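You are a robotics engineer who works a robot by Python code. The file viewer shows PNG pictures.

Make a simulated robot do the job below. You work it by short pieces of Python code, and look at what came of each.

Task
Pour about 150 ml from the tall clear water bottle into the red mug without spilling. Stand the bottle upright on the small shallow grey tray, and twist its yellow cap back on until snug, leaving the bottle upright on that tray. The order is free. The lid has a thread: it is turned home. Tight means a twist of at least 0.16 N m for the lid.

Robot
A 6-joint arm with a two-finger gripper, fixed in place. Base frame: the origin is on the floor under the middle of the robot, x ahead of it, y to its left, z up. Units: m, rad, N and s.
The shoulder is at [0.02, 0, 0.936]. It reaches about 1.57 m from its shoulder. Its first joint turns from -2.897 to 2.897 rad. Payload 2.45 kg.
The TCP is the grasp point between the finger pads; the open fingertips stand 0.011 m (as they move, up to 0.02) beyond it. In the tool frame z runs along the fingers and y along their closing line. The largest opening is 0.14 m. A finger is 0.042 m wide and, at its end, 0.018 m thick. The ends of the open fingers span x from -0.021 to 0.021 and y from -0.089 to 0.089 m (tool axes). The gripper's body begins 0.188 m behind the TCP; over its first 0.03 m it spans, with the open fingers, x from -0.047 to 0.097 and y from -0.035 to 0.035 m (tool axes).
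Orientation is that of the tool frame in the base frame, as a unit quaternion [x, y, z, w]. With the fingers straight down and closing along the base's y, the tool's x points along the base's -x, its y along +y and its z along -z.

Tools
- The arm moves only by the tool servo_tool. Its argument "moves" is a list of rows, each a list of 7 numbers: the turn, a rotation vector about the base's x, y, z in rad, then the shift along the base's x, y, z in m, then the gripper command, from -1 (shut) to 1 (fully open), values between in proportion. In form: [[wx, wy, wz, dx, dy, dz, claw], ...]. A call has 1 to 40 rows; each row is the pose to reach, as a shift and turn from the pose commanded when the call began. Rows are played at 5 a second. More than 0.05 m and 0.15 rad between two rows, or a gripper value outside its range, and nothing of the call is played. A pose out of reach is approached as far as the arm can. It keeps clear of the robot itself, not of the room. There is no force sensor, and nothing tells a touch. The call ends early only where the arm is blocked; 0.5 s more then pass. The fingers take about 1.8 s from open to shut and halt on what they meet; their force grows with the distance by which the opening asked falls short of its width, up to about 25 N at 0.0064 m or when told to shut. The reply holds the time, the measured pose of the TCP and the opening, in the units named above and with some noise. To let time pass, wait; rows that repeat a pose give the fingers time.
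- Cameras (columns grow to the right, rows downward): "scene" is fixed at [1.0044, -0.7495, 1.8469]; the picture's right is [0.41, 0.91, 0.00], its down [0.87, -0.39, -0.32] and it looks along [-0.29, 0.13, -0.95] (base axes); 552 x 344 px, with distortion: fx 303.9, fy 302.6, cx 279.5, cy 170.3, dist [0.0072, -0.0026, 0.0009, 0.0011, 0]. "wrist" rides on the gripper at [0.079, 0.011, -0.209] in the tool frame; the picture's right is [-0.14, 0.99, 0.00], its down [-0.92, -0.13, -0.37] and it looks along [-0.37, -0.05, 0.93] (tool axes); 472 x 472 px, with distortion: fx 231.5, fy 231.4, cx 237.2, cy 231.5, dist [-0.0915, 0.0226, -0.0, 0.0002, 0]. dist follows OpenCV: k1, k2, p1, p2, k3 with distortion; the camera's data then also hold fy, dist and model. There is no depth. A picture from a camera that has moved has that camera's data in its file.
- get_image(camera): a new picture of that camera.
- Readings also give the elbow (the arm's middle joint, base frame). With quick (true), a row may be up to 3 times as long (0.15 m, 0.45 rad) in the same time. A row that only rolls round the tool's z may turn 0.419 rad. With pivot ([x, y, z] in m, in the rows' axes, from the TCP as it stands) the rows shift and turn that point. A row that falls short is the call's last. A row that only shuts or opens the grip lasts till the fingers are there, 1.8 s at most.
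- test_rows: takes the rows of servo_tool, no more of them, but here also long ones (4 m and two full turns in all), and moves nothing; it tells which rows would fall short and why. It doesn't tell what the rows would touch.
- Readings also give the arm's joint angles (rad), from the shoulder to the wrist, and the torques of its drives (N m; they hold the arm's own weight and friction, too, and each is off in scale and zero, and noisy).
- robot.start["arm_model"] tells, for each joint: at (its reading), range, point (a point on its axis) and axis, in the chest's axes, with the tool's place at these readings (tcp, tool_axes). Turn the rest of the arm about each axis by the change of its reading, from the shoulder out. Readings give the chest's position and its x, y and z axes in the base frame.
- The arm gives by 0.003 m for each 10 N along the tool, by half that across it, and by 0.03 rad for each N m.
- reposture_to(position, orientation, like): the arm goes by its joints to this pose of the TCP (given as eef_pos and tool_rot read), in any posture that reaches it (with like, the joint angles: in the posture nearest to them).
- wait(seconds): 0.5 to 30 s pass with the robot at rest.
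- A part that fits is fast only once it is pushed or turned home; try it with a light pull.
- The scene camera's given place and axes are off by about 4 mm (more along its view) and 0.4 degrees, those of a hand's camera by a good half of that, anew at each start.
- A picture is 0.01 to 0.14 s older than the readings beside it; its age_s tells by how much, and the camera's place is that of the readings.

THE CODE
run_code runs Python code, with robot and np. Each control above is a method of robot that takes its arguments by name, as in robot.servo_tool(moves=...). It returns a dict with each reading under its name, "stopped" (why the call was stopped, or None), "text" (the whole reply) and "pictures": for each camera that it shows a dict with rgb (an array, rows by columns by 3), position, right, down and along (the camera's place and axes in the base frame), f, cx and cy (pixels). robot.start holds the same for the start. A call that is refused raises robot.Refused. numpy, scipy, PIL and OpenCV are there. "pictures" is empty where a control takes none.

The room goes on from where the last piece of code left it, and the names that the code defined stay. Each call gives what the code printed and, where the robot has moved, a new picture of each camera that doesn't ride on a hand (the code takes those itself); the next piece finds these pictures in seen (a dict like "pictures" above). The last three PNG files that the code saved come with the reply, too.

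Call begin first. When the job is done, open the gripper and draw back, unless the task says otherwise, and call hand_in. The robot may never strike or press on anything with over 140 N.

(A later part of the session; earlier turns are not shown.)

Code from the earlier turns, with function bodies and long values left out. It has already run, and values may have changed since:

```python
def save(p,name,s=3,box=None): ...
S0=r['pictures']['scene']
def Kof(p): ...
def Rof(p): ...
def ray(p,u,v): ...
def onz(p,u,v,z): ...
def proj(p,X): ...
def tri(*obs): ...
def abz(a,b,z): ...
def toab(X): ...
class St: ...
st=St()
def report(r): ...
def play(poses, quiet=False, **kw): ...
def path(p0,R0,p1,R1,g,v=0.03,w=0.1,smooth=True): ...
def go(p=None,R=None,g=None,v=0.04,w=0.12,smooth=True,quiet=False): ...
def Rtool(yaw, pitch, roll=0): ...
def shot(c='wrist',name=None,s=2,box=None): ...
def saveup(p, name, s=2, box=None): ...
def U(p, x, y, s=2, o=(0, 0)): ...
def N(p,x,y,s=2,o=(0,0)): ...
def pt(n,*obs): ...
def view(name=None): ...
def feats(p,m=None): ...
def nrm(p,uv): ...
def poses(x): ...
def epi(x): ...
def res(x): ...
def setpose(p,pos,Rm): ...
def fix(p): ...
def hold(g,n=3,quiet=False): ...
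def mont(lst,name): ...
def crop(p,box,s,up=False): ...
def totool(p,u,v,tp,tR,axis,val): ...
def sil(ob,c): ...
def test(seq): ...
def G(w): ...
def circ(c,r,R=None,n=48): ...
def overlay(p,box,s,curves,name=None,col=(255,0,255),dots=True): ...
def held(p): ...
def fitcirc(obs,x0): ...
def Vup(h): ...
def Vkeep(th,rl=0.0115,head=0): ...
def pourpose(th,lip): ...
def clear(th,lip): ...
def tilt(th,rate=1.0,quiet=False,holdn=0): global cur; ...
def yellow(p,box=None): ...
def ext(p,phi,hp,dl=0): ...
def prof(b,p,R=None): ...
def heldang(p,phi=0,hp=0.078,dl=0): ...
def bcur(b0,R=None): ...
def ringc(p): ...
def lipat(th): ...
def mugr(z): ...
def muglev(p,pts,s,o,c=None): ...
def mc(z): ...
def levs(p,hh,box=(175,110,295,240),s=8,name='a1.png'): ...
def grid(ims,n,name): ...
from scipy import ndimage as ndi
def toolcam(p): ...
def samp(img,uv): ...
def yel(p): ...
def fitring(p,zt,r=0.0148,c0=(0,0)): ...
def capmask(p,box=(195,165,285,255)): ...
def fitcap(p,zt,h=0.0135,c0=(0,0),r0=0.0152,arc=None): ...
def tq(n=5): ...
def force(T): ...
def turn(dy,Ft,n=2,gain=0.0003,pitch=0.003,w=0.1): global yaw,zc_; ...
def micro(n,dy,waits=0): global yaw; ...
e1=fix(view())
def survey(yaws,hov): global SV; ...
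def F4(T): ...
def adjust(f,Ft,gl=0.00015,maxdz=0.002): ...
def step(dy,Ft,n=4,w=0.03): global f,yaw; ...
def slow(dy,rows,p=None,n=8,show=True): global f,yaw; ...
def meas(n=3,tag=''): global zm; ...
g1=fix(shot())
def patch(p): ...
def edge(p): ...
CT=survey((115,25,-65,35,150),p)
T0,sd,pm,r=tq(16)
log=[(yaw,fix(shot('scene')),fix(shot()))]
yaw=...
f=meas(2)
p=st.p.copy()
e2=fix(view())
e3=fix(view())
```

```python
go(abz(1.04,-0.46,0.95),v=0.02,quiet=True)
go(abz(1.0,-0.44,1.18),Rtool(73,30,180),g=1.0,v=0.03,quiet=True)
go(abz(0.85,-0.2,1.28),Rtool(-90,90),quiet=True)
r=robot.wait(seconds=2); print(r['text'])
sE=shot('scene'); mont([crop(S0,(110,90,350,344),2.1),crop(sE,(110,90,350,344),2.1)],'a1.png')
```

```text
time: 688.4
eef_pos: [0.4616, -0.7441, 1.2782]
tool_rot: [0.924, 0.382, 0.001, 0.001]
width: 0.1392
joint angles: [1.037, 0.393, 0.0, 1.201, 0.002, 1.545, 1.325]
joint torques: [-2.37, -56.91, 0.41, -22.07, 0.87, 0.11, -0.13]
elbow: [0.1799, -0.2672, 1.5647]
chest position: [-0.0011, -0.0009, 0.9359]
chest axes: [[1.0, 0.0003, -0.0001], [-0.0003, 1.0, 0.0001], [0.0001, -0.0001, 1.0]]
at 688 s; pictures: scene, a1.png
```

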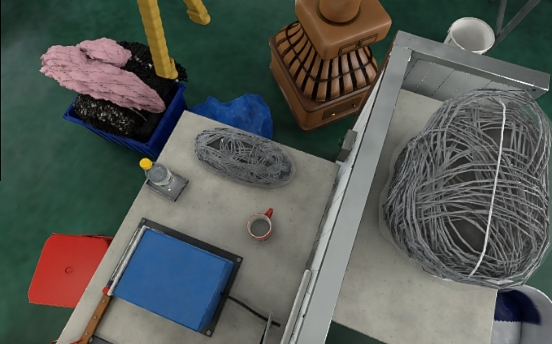

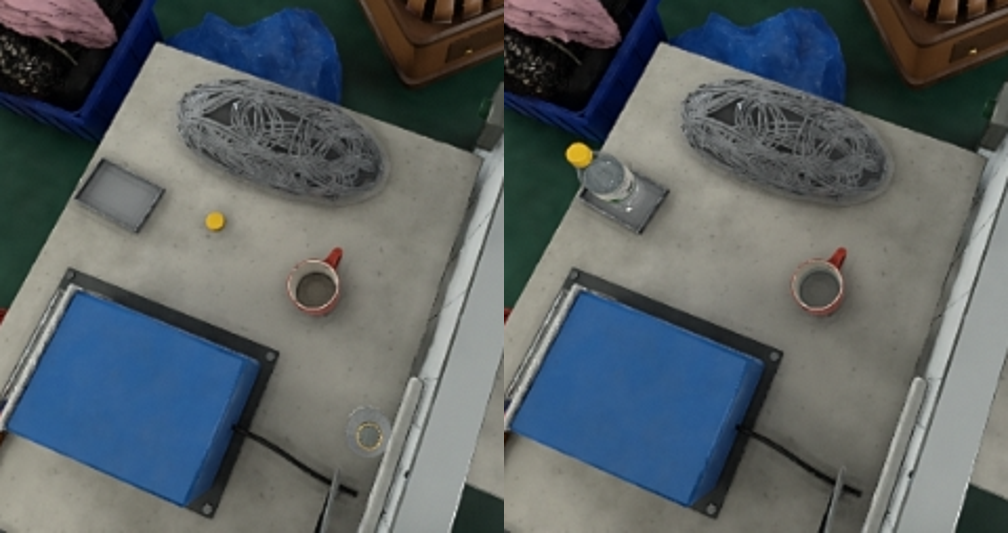

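Request:
hand_in()

```text
Handed in.
```

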